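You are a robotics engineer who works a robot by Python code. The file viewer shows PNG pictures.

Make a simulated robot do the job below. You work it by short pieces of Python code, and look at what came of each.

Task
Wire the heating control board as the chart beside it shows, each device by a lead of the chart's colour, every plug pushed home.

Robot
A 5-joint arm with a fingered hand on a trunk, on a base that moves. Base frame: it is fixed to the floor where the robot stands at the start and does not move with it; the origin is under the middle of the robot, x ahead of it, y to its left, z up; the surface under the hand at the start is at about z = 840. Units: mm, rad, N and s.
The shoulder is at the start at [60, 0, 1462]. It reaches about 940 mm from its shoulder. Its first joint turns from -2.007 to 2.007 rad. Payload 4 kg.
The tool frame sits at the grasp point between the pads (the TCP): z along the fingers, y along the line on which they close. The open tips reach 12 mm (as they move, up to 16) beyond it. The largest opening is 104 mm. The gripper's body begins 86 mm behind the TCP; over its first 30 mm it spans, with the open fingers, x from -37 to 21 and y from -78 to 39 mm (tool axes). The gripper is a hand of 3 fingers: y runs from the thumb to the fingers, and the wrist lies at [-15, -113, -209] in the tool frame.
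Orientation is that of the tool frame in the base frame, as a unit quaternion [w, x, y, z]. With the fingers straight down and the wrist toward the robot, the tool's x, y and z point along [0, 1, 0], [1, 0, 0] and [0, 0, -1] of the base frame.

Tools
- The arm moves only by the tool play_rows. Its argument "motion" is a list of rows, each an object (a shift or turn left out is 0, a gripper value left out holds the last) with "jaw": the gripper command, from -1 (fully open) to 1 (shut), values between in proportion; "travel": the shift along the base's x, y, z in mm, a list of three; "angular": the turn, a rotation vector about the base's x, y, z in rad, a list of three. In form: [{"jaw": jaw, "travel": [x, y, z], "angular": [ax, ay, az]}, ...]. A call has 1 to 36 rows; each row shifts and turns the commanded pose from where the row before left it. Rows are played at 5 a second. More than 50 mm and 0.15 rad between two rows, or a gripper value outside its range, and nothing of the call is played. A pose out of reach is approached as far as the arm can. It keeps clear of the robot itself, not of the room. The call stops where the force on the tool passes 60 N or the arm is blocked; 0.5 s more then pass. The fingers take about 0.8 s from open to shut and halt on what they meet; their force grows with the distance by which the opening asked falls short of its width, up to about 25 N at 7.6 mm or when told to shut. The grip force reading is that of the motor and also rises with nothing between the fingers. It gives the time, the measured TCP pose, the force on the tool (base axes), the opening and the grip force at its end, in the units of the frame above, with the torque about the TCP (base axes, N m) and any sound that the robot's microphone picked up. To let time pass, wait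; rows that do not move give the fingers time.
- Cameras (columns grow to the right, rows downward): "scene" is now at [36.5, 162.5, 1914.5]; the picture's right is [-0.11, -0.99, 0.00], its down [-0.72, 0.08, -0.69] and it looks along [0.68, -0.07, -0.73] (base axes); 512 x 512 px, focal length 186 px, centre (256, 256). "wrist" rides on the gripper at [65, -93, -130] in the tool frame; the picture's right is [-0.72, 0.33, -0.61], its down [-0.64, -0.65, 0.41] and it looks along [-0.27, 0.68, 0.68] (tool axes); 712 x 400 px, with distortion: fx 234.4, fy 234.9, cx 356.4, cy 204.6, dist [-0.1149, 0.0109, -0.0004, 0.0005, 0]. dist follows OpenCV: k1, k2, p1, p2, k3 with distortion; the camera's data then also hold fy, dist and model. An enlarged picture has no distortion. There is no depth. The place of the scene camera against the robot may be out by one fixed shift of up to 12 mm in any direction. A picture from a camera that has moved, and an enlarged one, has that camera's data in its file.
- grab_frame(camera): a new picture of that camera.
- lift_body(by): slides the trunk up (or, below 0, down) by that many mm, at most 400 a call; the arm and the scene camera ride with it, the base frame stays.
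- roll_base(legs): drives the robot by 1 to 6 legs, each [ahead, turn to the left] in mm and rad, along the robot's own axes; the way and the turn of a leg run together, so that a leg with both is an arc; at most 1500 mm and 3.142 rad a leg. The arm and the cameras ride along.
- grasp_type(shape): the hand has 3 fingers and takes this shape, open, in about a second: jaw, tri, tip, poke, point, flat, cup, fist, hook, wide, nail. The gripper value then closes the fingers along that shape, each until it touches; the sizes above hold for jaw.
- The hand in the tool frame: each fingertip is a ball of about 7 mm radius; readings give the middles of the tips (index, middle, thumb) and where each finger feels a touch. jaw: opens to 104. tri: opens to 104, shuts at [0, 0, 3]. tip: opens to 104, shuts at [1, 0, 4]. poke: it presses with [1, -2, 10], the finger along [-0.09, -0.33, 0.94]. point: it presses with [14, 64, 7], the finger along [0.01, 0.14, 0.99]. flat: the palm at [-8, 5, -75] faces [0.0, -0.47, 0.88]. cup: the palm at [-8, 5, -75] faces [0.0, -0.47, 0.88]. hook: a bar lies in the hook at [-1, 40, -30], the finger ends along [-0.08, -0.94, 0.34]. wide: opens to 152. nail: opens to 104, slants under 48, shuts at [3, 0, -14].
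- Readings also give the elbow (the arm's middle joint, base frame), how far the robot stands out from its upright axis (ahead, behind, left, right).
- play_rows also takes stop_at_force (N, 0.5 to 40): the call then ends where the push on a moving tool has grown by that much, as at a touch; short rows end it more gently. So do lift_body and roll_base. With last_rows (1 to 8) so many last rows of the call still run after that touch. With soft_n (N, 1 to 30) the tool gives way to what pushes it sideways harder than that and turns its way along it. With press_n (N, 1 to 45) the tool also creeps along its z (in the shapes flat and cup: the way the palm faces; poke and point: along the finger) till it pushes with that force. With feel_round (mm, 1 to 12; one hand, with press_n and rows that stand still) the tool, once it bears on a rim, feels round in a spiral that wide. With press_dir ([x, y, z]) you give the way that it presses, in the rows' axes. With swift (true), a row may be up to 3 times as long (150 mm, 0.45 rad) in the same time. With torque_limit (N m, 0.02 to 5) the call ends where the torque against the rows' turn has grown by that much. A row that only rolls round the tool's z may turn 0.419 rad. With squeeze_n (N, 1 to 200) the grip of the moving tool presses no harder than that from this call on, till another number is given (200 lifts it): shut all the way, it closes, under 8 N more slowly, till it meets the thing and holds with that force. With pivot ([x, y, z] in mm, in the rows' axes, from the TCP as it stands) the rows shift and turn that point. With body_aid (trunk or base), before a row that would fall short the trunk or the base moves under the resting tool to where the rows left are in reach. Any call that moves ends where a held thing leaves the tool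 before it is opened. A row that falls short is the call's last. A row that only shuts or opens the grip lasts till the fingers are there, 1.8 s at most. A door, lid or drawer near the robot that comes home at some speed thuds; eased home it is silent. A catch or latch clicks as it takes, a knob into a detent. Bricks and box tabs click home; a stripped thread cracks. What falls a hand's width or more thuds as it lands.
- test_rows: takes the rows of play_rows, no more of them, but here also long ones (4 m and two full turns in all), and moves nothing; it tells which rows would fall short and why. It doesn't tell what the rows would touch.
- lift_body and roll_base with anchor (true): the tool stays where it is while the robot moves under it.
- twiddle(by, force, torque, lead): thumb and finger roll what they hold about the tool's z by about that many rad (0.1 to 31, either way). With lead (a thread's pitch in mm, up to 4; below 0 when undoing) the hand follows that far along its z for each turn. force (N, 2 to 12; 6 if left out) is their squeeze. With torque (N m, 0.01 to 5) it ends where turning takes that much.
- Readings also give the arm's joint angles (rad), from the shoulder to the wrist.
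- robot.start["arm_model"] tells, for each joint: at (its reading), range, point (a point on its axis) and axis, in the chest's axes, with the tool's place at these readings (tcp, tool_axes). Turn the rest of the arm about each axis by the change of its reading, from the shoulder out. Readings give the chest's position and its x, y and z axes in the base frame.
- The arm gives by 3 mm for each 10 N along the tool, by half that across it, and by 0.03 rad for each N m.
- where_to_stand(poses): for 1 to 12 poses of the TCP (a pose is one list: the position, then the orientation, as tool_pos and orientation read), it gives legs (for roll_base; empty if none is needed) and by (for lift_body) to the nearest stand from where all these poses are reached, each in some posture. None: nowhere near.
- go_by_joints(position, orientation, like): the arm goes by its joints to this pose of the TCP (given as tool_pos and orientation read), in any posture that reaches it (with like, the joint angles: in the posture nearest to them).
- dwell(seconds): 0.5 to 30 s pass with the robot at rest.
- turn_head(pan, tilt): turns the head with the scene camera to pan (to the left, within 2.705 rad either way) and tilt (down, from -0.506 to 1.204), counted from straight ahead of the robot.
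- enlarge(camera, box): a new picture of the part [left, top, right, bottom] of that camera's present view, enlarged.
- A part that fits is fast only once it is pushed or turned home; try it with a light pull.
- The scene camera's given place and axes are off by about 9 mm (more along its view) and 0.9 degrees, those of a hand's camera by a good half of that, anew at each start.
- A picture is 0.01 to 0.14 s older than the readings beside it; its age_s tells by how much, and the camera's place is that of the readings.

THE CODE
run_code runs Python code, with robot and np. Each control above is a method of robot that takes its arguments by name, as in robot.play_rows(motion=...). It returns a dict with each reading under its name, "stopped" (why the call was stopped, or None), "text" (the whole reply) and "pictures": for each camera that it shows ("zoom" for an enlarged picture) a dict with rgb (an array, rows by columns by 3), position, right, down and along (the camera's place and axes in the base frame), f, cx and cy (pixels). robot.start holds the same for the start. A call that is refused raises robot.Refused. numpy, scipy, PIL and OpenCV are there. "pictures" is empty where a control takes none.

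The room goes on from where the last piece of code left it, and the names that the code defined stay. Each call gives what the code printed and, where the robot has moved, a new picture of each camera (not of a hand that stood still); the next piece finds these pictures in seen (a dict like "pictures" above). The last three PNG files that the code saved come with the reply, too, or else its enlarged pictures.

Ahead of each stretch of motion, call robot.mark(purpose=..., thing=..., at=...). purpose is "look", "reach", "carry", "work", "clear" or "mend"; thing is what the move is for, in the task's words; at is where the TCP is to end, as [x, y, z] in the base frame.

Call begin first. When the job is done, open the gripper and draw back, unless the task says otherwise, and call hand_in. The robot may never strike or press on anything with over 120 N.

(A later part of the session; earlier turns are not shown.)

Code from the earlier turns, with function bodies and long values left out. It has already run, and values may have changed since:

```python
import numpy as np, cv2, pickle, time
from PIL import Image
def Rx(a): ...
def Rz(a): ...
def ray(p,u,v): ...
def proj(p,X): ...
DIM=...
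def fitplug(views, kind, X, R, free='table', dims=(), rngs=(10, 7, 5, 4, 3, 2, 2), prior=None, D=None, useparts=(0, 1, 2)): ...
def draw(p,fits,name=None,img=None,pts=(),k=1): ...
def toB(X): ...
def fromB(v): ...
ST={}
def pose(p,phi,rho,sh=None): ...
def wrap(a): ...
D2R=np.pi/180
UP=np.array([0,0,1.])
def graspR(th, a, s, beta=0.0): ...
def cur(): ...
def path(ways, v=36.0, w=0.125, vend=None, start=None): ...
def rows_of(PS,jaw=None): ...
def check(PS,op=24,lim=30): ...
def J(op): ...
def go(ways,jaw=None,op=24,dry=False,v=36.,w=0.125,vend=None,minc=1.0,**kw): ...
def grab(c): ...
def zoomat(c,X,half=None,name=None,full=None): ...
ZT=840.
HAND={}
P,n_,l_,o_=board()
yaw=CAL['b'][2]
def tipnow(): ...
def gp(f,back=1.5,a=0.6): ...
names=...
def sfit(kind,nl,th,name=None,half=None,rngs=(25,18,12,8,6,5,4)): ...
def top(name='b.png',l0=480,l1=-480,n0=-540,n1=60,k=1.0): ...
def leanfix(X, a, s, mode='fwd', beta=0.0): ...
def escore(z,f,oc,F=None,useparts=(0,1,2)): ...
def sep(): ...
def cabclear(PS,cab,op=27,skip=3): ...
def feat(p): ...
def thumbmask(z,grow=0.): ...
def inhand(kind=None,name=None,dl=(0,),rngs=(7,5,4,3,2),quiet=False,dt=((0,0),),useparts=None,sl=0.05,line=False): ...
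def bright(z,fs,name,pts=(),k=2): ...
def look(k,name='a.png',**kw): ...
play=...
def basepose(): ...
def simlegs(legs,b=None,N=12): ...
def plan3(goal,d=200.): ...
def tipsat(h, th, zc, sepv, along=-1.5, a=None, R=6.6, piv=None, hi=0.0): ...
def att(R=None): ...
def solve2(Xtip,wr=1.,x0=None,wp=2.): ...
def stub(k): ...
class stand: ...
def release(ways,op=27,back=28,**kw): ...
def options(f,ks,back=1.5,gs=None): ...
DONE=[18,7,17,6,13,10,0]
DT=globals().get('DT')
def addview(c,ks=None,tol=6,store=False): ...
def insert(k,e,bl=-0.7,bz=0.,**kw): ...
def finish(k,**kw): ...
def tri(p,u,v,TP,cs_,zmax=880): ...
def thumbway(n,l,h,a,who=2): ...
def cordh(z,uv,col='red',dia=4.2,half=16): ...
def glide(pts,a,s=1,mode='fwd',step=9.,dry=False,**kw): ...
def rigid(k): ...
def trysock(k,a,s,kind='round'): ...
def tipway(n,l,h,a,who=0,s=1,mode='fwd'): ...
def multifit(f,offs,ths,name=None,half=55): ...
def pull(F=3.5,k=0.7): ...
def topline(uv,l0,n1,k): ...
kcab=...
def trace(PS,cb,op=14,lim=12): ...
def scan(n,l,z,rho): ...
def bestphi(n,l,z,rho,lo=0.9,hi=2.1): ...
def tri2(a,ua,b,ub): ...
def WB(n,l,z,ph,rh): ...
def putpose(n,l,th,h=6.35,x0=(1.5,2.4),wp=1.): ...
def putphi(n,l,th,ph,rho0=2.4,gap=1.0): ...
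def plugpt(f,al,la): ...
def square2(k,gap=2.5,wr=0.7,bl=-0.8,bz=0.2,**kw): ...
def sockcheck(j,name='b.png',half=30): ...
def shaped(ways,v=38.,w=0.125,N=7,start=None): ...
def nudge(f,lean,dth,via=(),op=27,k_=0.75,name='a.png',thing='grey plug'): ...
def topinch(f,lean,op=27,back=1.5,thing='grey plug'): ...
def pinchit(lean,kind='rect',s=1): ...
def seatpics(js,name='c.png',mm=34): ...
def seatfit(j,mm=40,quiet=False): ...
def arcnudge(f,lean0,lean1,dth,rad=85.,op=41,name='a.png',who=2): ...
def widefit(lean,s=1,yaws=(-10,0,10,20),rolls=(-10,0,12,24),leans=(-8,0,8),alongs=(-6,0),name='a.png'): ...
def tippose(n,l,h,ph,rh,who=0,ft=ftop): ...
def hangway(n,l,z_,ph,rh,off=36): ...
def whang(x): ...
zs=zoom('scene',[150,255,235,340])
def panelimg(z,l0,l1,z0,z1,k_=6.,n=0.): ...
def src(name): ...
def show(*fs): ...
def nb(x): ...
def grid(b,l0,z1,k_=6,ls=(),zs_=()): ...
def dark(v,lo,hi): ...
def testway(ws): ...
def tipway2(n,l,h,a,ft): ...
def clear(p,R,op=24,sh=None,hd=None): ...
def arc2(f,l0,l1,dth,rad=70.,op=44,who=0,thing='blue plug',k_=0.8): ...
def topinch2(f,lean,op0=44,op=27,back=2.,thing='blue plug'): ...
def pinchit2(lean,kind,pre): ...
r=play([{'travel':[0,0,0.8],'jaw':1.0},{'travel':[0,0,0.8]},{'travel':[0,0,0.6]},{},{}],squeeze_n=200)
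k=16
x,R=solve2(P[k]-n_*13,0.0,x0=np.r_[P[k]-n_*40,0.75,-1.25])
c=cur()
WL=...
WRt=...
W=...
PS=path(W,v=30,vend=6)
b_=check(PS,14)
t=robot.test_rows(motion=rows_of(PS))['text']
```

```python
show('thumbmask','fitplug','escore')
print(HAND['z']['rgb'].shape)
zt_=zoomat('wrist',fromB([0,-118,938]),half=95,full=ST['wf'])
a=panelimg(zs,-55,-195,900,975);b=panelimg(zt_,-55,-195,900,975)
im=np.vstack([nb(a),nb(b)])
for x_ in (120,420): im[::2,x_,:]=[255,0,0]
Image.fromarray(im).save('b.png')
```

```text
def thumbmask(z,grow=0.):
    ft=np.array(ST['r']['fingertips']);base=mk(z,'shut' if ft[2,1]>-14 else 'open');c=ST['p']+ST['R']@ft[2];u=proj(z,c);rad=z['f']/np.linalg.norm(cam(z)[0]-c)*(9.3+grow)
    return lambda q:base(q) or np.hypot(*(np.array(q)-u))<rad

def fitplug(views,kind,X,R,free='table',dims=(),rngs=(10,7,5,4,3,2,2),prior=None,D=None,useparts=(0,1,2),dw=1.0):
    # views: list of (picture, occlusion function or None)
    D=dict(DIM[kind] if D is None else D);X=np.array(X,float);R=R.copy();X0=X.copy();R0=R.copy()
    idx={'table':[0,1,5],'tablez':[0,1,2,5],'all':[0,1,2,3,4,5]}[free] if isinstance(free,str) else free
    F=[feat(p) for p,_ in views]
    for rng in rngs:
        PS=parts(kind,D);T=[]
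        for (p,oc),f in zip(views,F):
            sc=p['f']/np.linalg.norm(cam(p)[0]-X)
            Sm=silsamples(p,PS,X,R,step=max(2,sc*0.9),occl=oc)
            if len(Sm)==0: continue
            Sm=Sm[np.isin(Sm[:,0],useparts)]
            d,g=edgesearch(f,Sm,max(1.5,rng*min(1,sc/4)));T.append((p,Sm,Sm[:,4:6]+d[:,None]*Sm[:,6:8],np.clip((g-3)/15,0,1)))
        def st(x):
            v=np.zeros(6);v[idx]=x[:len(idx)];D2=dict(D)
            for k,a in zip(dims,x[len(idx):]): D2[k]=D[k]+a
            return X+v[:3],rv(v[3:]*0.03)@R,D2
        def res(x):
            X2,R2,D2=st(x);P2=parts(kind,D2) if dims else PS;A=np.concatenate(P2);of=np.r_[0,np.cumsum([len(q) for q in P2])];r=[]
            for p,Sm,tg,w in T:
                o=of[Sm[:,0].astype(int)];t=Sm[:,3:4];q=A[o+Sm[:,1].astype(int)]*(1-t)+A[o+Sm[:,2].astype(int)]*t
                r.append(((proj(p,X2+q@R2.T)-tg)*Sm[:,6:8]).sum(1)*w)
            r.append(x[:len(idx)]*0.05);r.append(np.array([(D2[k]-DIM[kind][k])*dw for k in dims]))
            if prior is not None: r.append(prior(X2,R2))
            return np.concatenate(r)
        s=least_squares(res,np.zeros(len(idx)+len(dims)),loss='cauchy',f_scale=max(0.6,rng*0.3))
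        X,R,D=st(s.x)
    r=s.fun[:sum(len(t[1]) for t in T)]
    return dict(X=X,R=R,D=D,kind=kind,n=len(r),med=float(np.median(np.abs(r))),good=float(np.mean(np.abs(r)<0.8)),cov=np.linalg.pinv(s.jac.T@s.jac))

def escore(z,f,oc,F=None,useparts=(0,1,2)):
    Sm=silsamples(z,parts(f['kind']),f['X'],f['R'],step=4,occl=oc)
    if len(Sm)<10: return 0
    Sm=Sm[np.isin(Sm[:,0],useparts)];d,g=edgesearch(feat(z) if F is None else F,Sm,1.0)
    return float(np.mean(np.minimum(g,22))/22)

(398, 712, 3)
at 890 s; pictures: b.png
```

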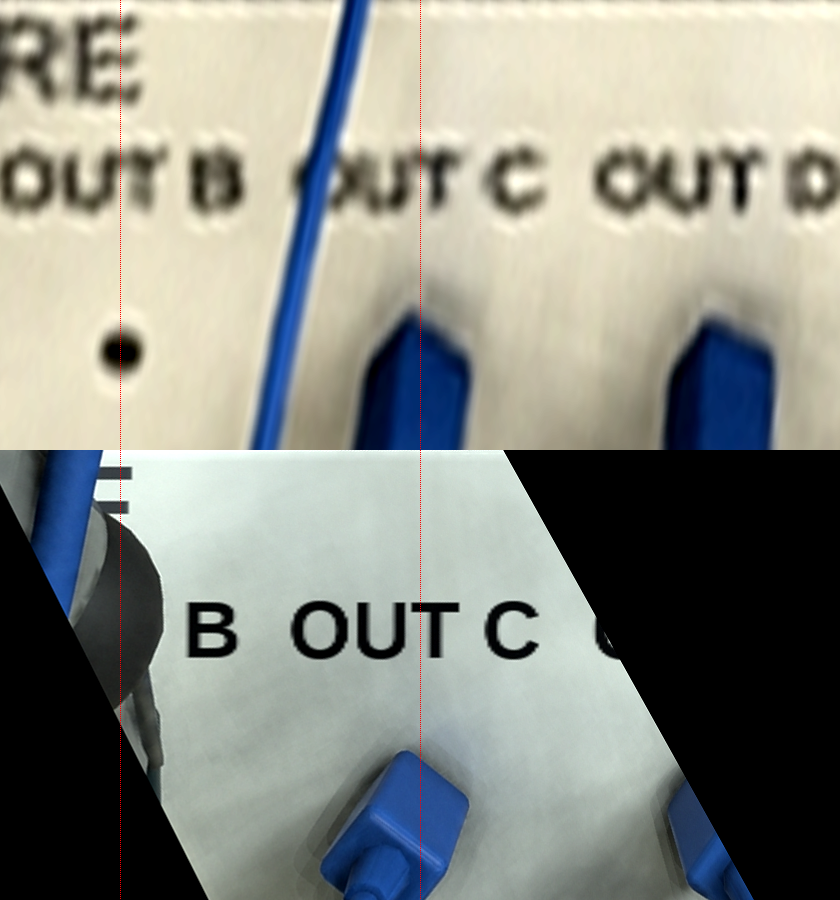

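```python
_tm0=thumbmask
CORDM={'poly':None}
def setcord(z,pts):  # pts in the doubled picture
    CORDM['poly']=np.array([ray(z,u/2,v/2)[0]+ray(z,u/2,v/2)[1]*100 for u,v in pts])
def thumbmask(z,grow=0.):
    b=_tm0(z,grow)
    if CORDM['poly'] is None: return b
    pl=proj(z,CORDM['poly']).astype(np.float32)
    return lambda q:b(q) or cv2.pointPolygonTest(pl,(float(q[0]),float(q[1])),False)>=0
setcord(HAND['z'],[(470,0),(635,0),(730,115),(850,248),(1100,478),(1424,720),(1424,796),(1290,796),(925,505),(700,272),(600,150)])
z_=HAND['z'];oc=thumbmask(z_);F=feat(z_);p,R=ST['p'],ST['R'];ft=np.array(ST['r']['fingertips']);tm=(ft[0]+ft[2])/2;out=[]
for ya in (-2,2,6):
  for ro in (-3,3):
    for le in (41,45,49):
        M=graspR(0,le*D2R,1).T@Rz(ya*D2R)@Rx(-ro*D2R);t=tm-M@[-1,0,0.8]
        h=fitplug([(z_,oc)],'round',p+R@t,R@M,free='all',rngs=(7,5,3,2),useparts=(0,2),prior=lambda X,Q:np.r_[(((p+R@tm-X)@Q)[1]+0.2)/0.05,((p+R@tm-X)@Q)[[0,2]]/6]);h['sc']=escore(z_,h,oc,F,(0,2));out.append(h)
out.sort(key=lambda h:-h['sc'])
for h in out[:8]:
    M=R.T@h['R'];tp=h['X']+h['R'][:,0]*23.65-P[k];print('sc %.2f pinch at'%h['sc'],np.round((p+R@tm-h['X'])@h['R'],1),'lean %.1f yaw %.1f roll %.1f'%(np.degrees(np.arctan2(M[2,0],abs(M[0,0]))),np.degrees(np.arcsin(M[1,0])),np.degrees(np.arcsin(M[1,2]))),np.round([tp@n_,tp@l_,tp[2]],1))
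bright(z_,[out[0]],'a.png');print(ft)
```

```text
sc 0.97 pinch at [-1.  -0.2  1.2] lean 46.0 yaw 3.4 roll 0.6 [-16.4  -0.9   1. ]
sc 0.97 pinch at [-1.  -0.2  1.2] lean 46.0 yaw 3.4 roll 0.6 [-16.4  -0.9   1. ]
sc 0.97 pinch at [-1.  -0.2  1.2] lean 46.0 yaw 3.4 roll 0.6 [-16.4  -0.9   1. ]
sc 0.97 pinch at [-1.  -0.2  1.2] lean 46.0 yaw 3.4 roll 0.6 [-16.4  -0.9   1. ]
sc 0.97 pinch at [-1.1 -0.2  1.2] lean 46.0 yaw 3.3 roll 0.6 [-16.3  -1.    1. ]
sc 0.97 pinch at [-1.  -0.2  1.2] lean 46.0 yaw 3.3 roll 0.6 [-16.4  -1.    1. ]
sc 0.97 pinch at [-1.  -0.2  1.2] lean 46.0 yaw 3.3 roll 0.6 [-16.4  -1.    1. ]
sc 0.97 pinch at [-1.1 -0.2  1.2] lean 46.0 yaw 3.3 roll 0.6 [-16.4  -1.    1. ]
[[  0.   12.7   2.5]
 [ -8.4  -2.8 -57.3]
 [ -0.1 -11.2   2.2]]
at 890 s; pictures: a.png
```

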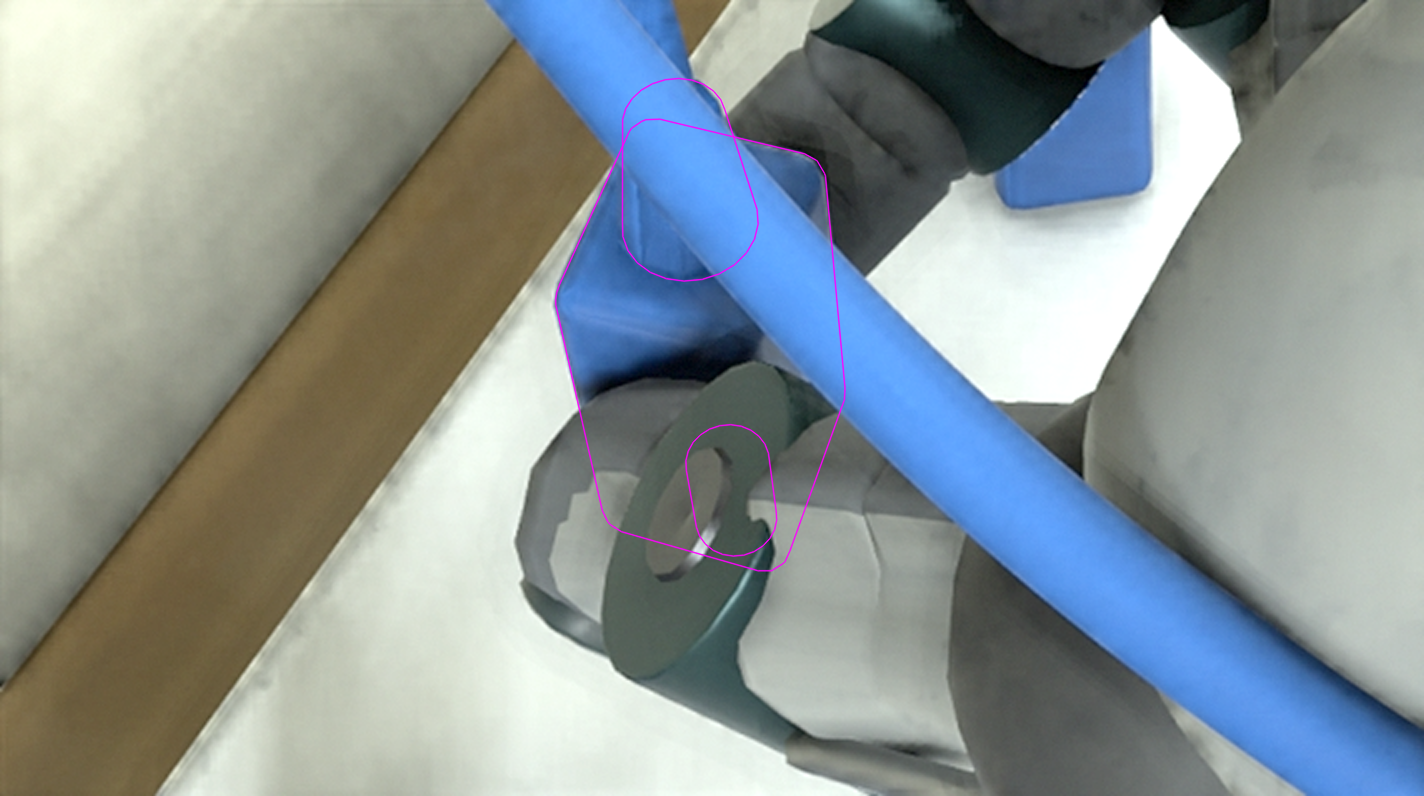

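```python
def sethand(h):
    p,R=ST['p'],ST['R'];HAND.update(t=R.T@(h['X']-p),M=R.T@h['R'],f=h);HAND['tip']=HAND['t']+HAND['M'][:,0]*(DIM[HAND['kind']]['L']/2+DIM[HAND['kind']]['Lt'])
sethand(out[0]);H16=dict(HAND);print(att(),toB(P[16]))
def sq3(k,gap,bl,bz):
    x,R=solve2(P[k]-n_*gap+l_*bl+UP*bz,0.0);c=cur();R0_=pose(c[:3],c[3],c[4]);t0=c[:3]+R0_@HAND['tip'];t1=x[:3]+R@HAND['tip'];N=max(3,int(np.abs(x-c)[3:].max()/0.05)+1);PS=[]
    for t in np.linspace(0,1,N+1):
        t=1-(1-t)**1.5;a=c+(x-c)*t;p=a[:3]
        for _ in range(3): Ri=pose(p,a[3],a[4]);p=t0+(t1-t0)*t-Ri@HAND['tip']
        PS.append((p,Ri))
    check(PS,14,20);robot.mark(purpose='carry',thing='square the plug to '+names[k],at=[float(v) for v in x[:3]]);play(rows_of(PS)+[{}]);ST['wf']=grab('wrist')
sq3(k,3.0,0.3,1.6)
z_=zoomat('wrist',ST['p']+ST['R']@(HAND['t']+HAND['M'][:,0]*4),half=59.5,full=ST['wf'])
h=dict(kind='round',X=ST['p']+ST['R']@HAND['t'],R=ST['R']@HAND['M'],D=DIM['round']);bright(z_,[h],'a.png')
e=tipnow()-P[k];print(np.round([e@n_,e@l_,e[2]],2),att())
zt_=zoomat('wrist',fromB([0,-118,938]),half=95,full=ST['wf']);b=panelimg(zt_,-55,-195,900,975);im=np.vstack([nb(a),nb(b)])
for x_ in (120,420): im[::2,x_,:]=[255,0,0]
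Image.fromarray(im).save('b.png')
```

```text
[  1.4  -2.5 -10.2] [  0.   -75.   916.12]
rows 3 | wc 19 tip@3
t 890.6 stop: None B [-28.2 -74.3 919.2] F [-0.2, -0.4, 1.0] w 12.7 gf 10.8 ['touch: [[-0.5, 9.5, 3.9], -, [0.2, -6.6, 2.7]]']
[-0.66  0.6   0.43] [-0.1 -0.  -7.6]
at 891 s; pictures: scene, wrist, a.png, b.png
```

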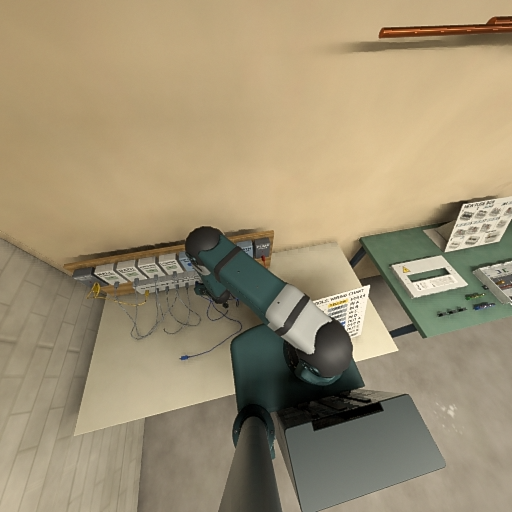

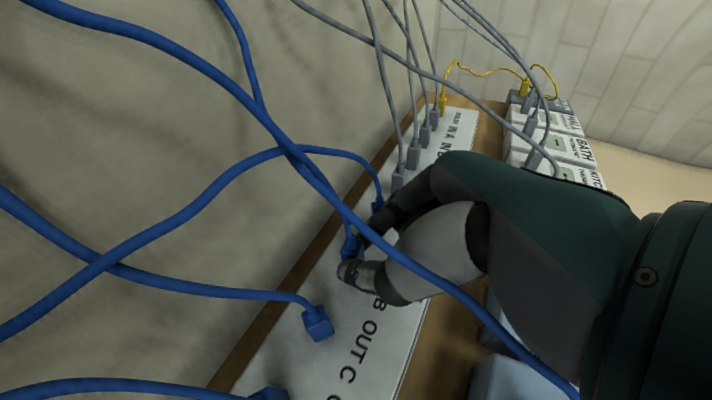

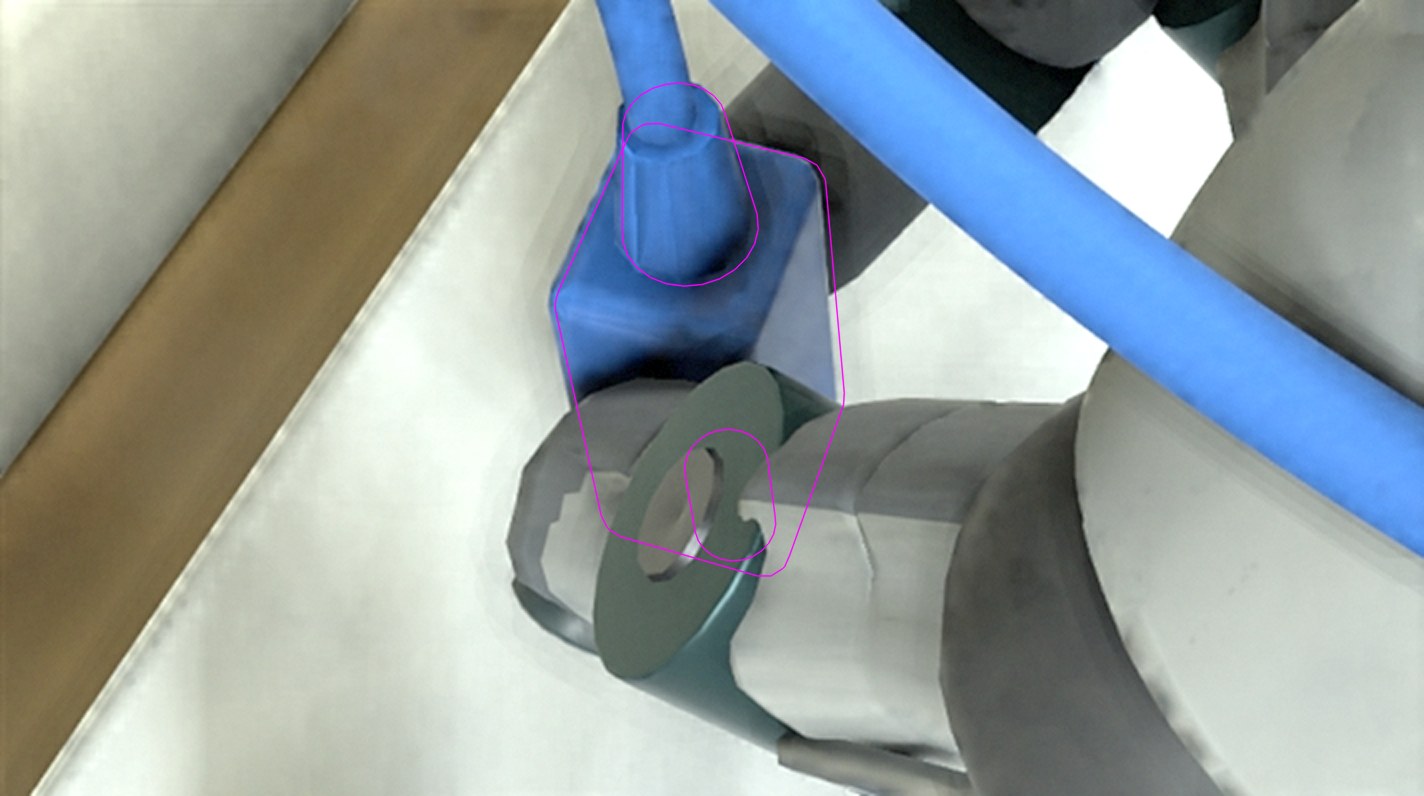

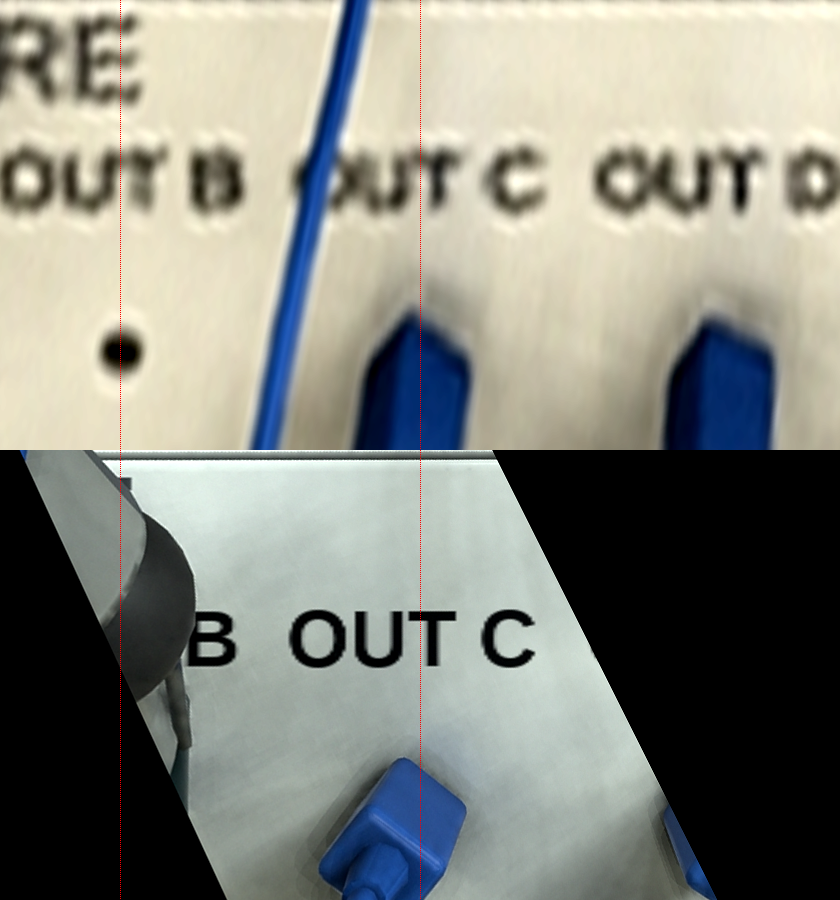

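```python
CORDM['poly']=None
e=look(k,dt=DT,dl=(-4,0,4))
```

```text
wrist no sockets
inhand t [0.8 0.4 3.4] pinch at [0.4 1.2] lean 46.3 yaw 2.8 roll 1.2 off line 0.7 1.3 sep 25.0 scores [0.9, 0.87, 0.9, 0.89, 0.47, 0.89, 0.79, 0.9, 0.65, 0.89, 0.89, 0.55, 0.89, 0.32, 0.9]
tip-socket n,l,z [-1.56 -0.26  0.25] | yaw,pitch,roll [-0.7 -0.3 -8.3]
at 891 s; pictures: a.png
```

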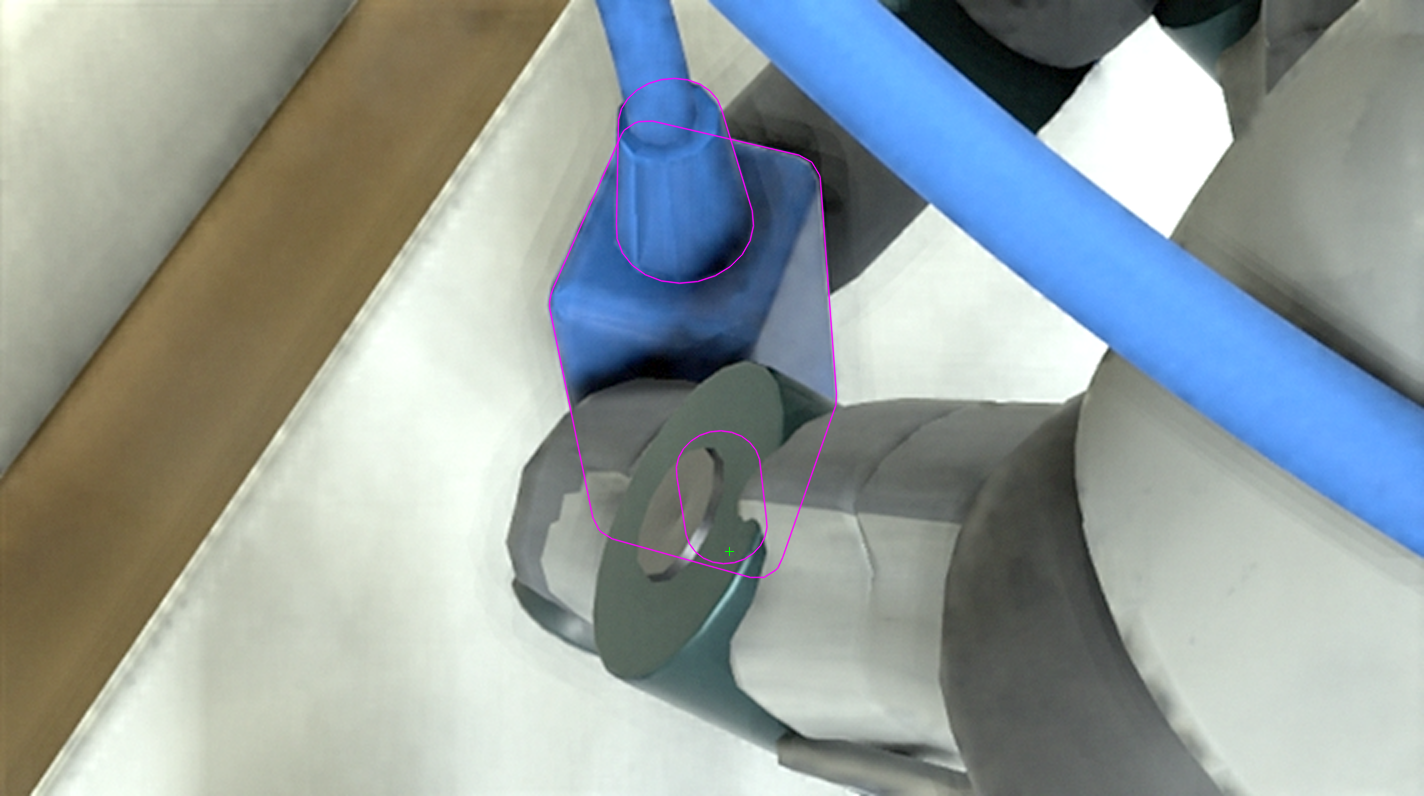

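```python
e=insert(k,e,bl=0.7,bz=0.3,dt=DT)
```

```text
t 892.2 stop: stopped in row 4: the force on the tool changed by as much as was asked; the commanded pose now lies on the row's line, as far along as the tool got B [-22.8 -74.2 919.6] F [-0.8, 0.1, 0.1] w 11.6 gf 20.0 ['touch: [[0.1, 9.0, 4.1], -, [0.8, -5.5, 2.0]]']
wrist no sockets
inhand t [0.7 1.2 4.3] pinch at [-1.2  0.7] lean 46.0 yaw 0.2 roll -0.5 off line 4.1 -0.1 sep 24.5 scores [0.86, 0.87, 0.89, 0.36, 0.89]
tip-socket n,l,z [ 2.86  0.4  -0.22] | yaw,pitch,roll [-3.4  0.3 -6.6]
NOT ENTERED
at 892 s; pictures: scene, wrist, a.png
```

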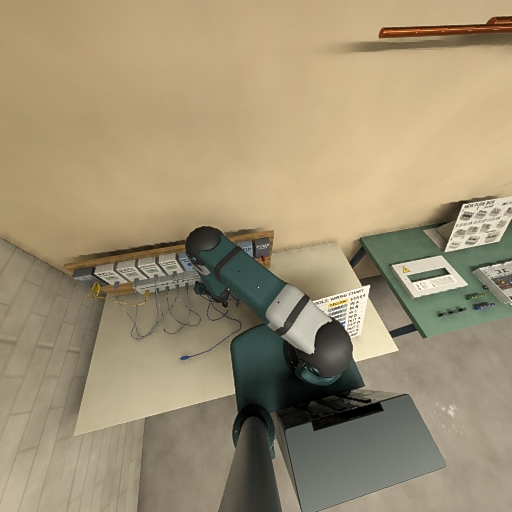

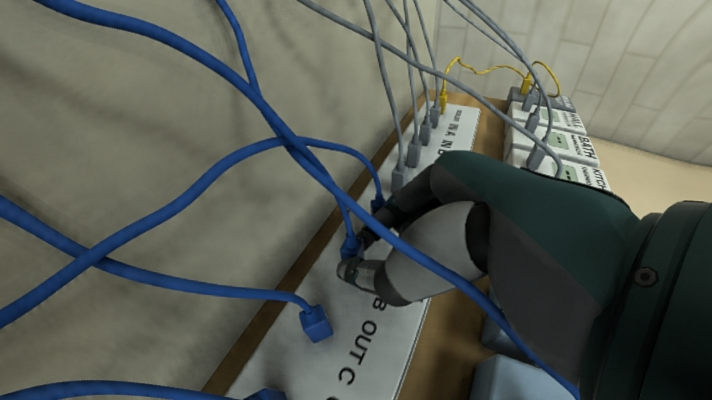

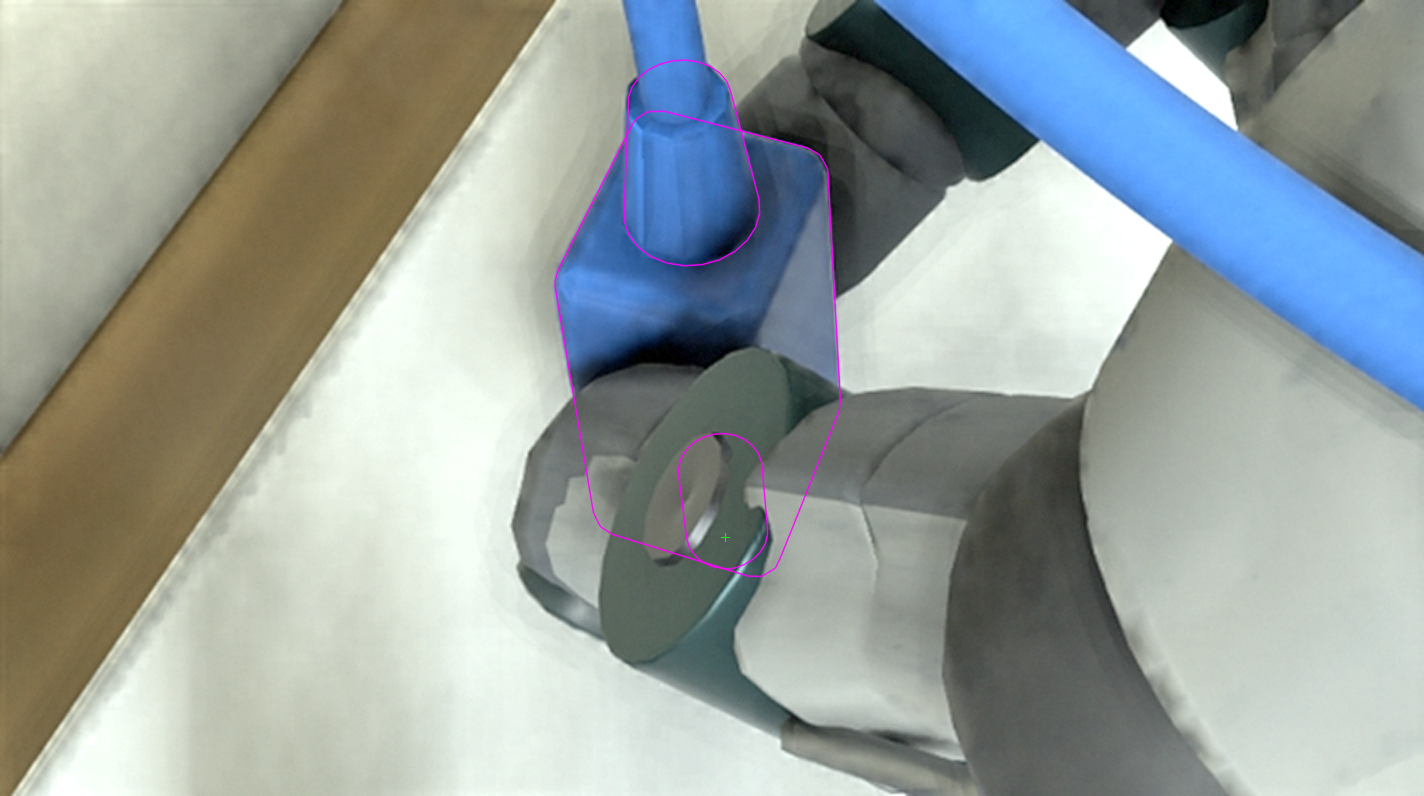

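```python
e=finish(k,dt=DT)
```

```text
t 893.7 stop: None B [-16.5 -74.9 920. ] F [-13.4, -0.6, 1.6] w 9.1 gf 25.2 ['touch: [[1.7, 9.6, 4.3], -, [0.5, -6.5, 3.4]]', 'heard: snap']
wrist no sockets
inhand t [1.2 1.  3.6] pinch at [0.2 0.7] lean 45.5 yaw 3.9 roll 5.7 off line 4.1 4.8 sep 23.2 scores [0.85, 0.85, 0.86, 0.57, 0.85]
tip-socket n,l,z [ 8.67 -0.27  0.87] | yaw,pitch,roll [ -0.5   0.1 -12.9]
t 894.8 stop: None B [-18.7 -74.9 919.5] F [7.6, -0.7, -1.7] w 8.2 gf 24.9 ['mean force: [6.06, 0.48, -1.75]', 'touch: [[-0.1, 9.1, 4.5], -, [-1.9, -5.3, 2.9]]']
wrist no sockets
inhand t [-0.9  0.7  4.6] pinch at [-0.4  0.6] lean 46.3 yaw 2.6 roll 7.4 off line 1.3 0.2 sep 24.4 scores [0.85, 0.86, 0.51, 0.85, 0.37]
tip-socket n,l,z [ 8.63 -0.53  0.73] | yaw,pitch,roll [ -1.3  -0.1 -14.2]
SNAPPED
at 895 s; pictures: scene, wrist, a.png
```

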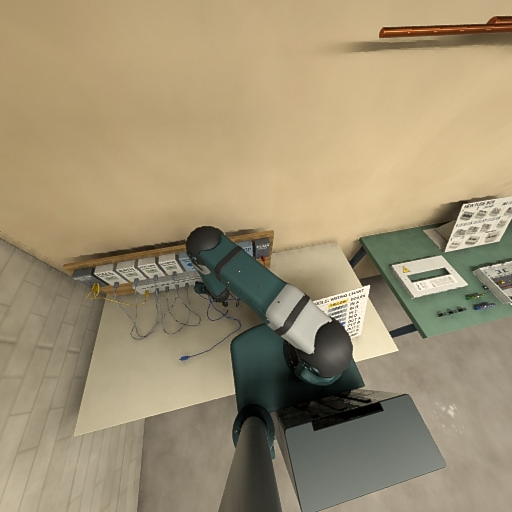

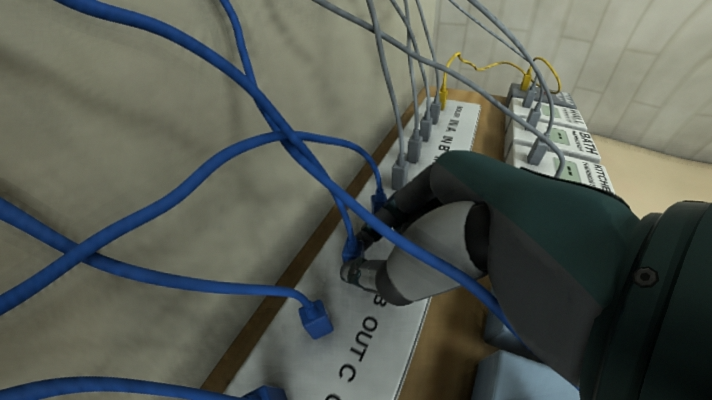

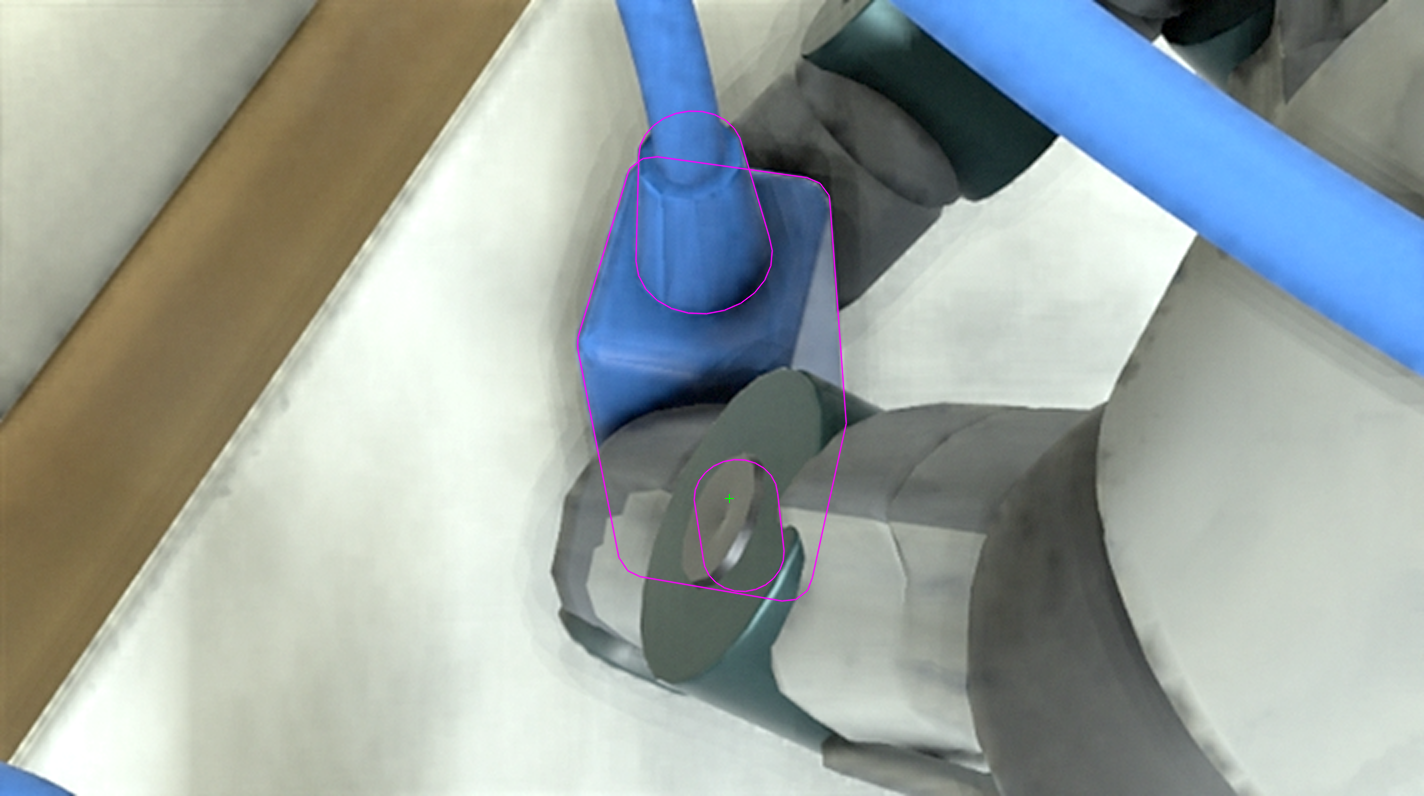

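```python
DONE.append(16)
im=top('b.png',l0=300,l1=-300,n0=-540,n1=20,k=1.8)
```

```text
at 895 s; pictures: b.png
```

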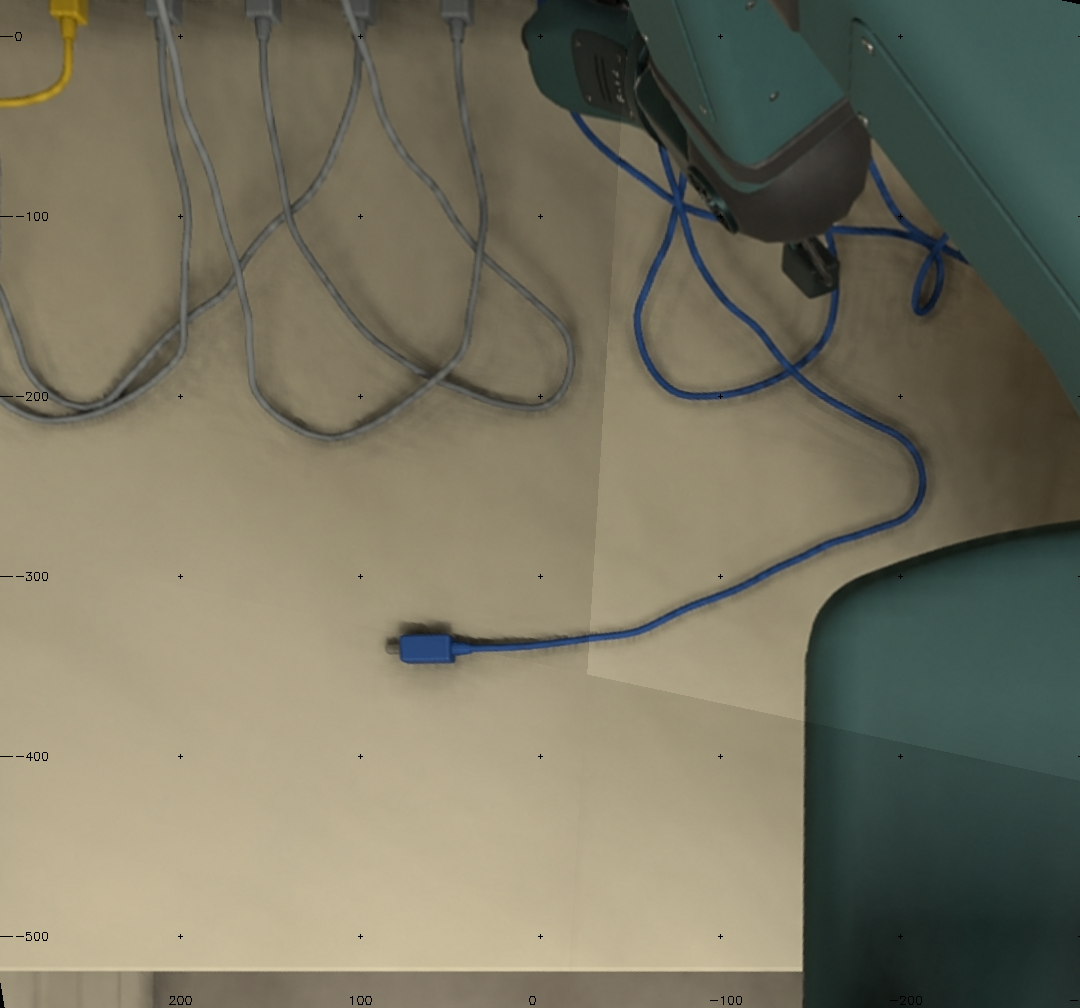

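```python
b3b=sfit('round',(-341,62),89);draw(b3b['z'],[b3b],'a.png')
OPW=56;fti=[-0.5,OPW/2+6.6,3.6];ftt=[-0.5,-OPW/2-8.3,2.4]
hov=tipway2(*plugpt(b3b,12,19),40,45,fti)
c=cur();b=c.copy();b[:3]+=-ST['R'][:,2]*26;print(toB(b[:3]),toB(hov[:3]),hov[3:])
R_=pose(hov[:3],hov[3],hov[4]);print('thumb in plug frame',np.round((hov[:3]+R_@ftt-b3b['X'])@b3b['R'],1))
W=[WB(-72,-66,942,c[3],c[4]),WB(-125,-40,938,c[3],-1.17),WB(-200,-2,908,0.74,-1.1),WB(-280,32,892,0.66,-1.05),hov]
PS=path([b]+W);check(PS,30)
for nm in ('cab','ocab','lc2','kc2'):
    print('  ',nm);trace(PS,globals()[nm],24,8)
print(cabclear(PS[:3],rigid(15),22,0))
print(robot.test_rows(motion=rows_of(PS))['text'][:60])
```

```text
round [-340.5   61.7] heading 90.9 good 0.92
[-37.72 -71.77 937.21] [-344.04   42.41  882.19] [ 0.6  -1.03]
thumb in plug frame [-49.4 -16.5  34.5]
rows 13 | wc 18 tip@1; trunk 13 wrist@10
   cab
    0 [-19. -75. 919.] hand -22 cord pt [ -98. -105. 1011.] in tool [ -11.  -46. -115.]
    1 [-28. -73. 931.] palm -20 cord pt [ -96. -106. 1013.] in tool [ -11.  -45. -100.]
    2 [-51. -70. 940.] thb -10 cord pt [-104. -102. 1005.] in tool [ -8. -40. -79.]
    3 [-84. -62. 942.] thb -7 cord pt [-118.  -93.  978.] in tool [  1. -34. -48.]
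    4 [-115.  -46.  939.] thb 5 cord pt [-129.  -87.  952.] in tool [  7. -41. -19.]
   ocab
   lc2
   kc2
(np.float64(14.3), 'idx', 0)
every row is in reach
fingertips at the last pose, as now be
at 895 s; pictures: scene, wrist, a.png
```

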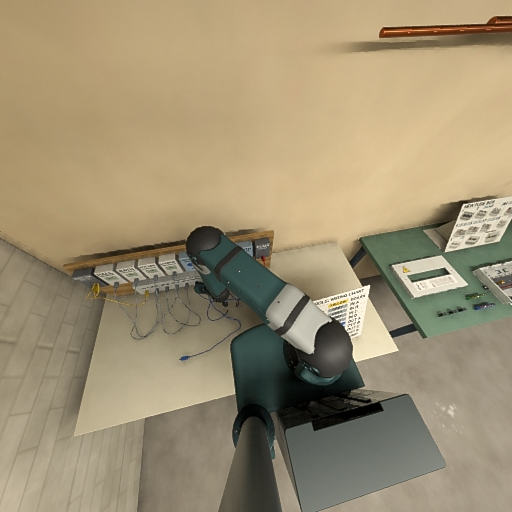

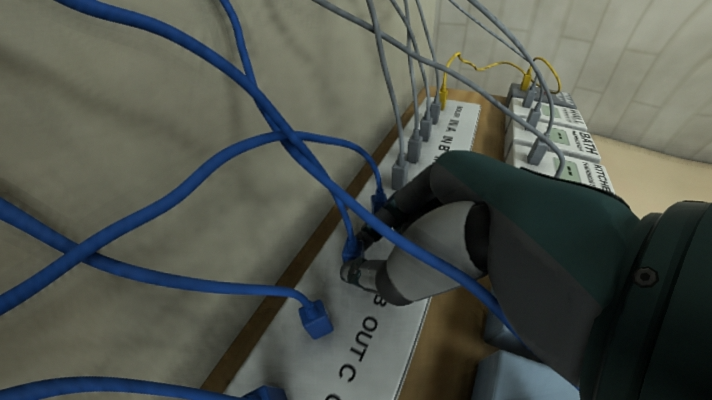

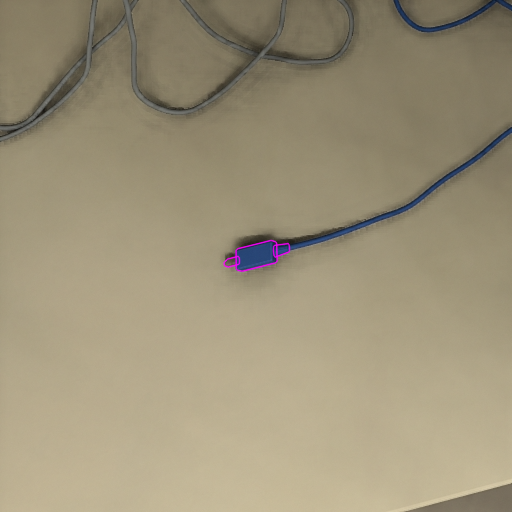

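```python
robot.mark(purpose='clear',thing='let go of the plug in OUT B and go to the other plug of the blue lead',at=[float(x) for x in hov[:3]])
rows=rows_of(PS,lambda i,N:J(23) if i<7 else J(OPW))
r=play([{'jaw':J(23)}]+rows);print(np.round(ST['p']-PS[-1][0],1),r['fingertips'])
ST['wf']=grab('wrist')
b3b=multifit(b3b,[(0,0),(0,3),(0,-3),(3,0),(-3,0)],[0,4,-4],name='a.png',half=55)
```

```text
t 899.5 stop: None B [-347.    42.7  882.9] F [0.3, -0.2, 0.0] w 55.8 gf 0.0 []
[-2.1 -0.1  1.1] [[0.5, 35.7, 3.0], [-9.1, -3.7, -47.6], [0.2, -36.2, 3.4]]
[-339.1   65.6  846.4] heading 92.7 [0.93, 0.88, 0.88, 0.88, 0.88]
at 900 s; pictures: scene, wrist, a.png
```

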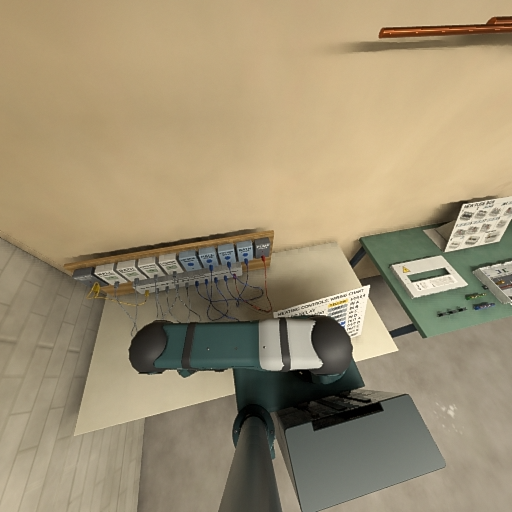

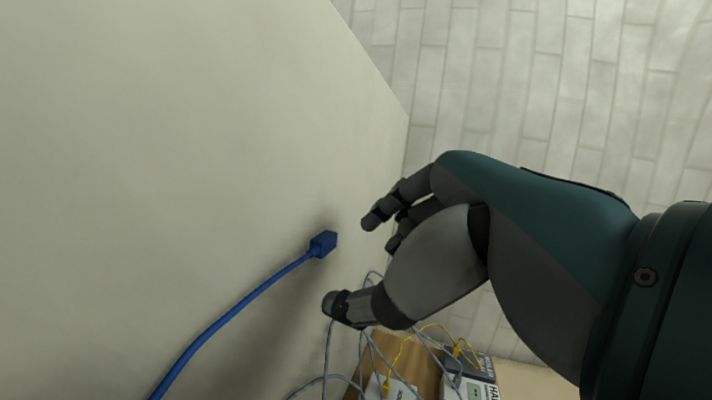

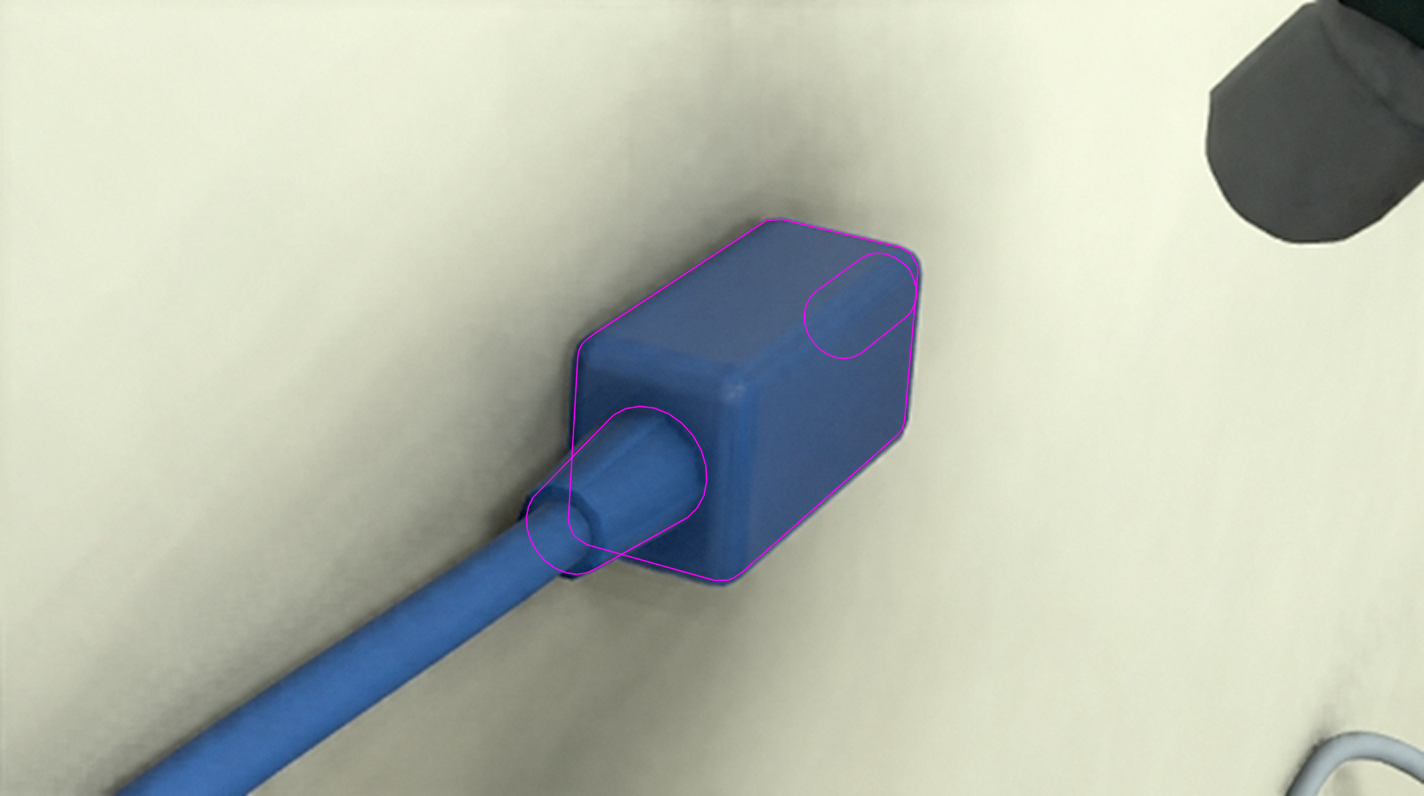

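```python
f=dict(b3b);f['X']=b3b['X']-l_*1.5-n_*0.5
piv=f['X']-f['R'][:,0]*80;T=fromB(list(plugpt(f,12,14.5))+[ZT+12.])
W=[tipway(*plugpt(f,12,19.5),22,45),tipway(*plugpt(f,12,17.5),12.3,45)]
for t in (0.04,0.25,0.5,0.75,1):
    B=toB(piv+Rz(-45*t*D2R)@(T-piv));W.append(tipway(B[0],B[1],11.8,45-3*t))
PS=path(W,v=10,vend=3);check(PS,56);t=robot.test_rows(motion=rows_of(PS))['text'];assert 'every row' in t
robot.mark(purpose='reach',thing='blue plug: turn its nose toward the pinch',at=[float(x) for x in W[-1][:3]])
go(W,op=56,v=10,vend=3);ST['wf']=grab('wrist');Q=Rz(-45*D2R)
h=multifit(dict(kind='round',X=piv+Q@(f['X']-piv),R=Rz(-39*D2R)@f['R']),[(0,0),(0,4),(0,-4),(4,0),(-4,0)],[0,8,-8],name='a.png',half=60)
print('want',np.degrees(wrap(leanfix(gp(h),42*D2R,1)['th']-yaw)));h['s']=1
FT=ST['p']+np.array(ST['r']['fingertips'])@ST['R'].T;print(np.round((FT-h['X'])@h['R'],1))
```

```text
rows 13 | tips 4 tip@13; table 14 idx@5
rows 13 | tips 4 tip@13; table 14 idx@5
t 902.4 stop: None B [-275.3   27.4  853. ] F [0.8, -0.8, 0.4] w 55.8 gf 0.0 []
   miss [-1.8 -0.6 -0.5] [0. 1. 4.]
[-275.3   45.9  846.4] heading 55.3 [0.38, 0.37, 0.37, 0.37, 0.34]
want 21.886522969220174
[[  6.3  18.3   5. ]
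 [-38.1   0.8  49. ]
 [-34.  -41.3   4.8]]
at 902 s; pictures: scene, wrist, a.png
```

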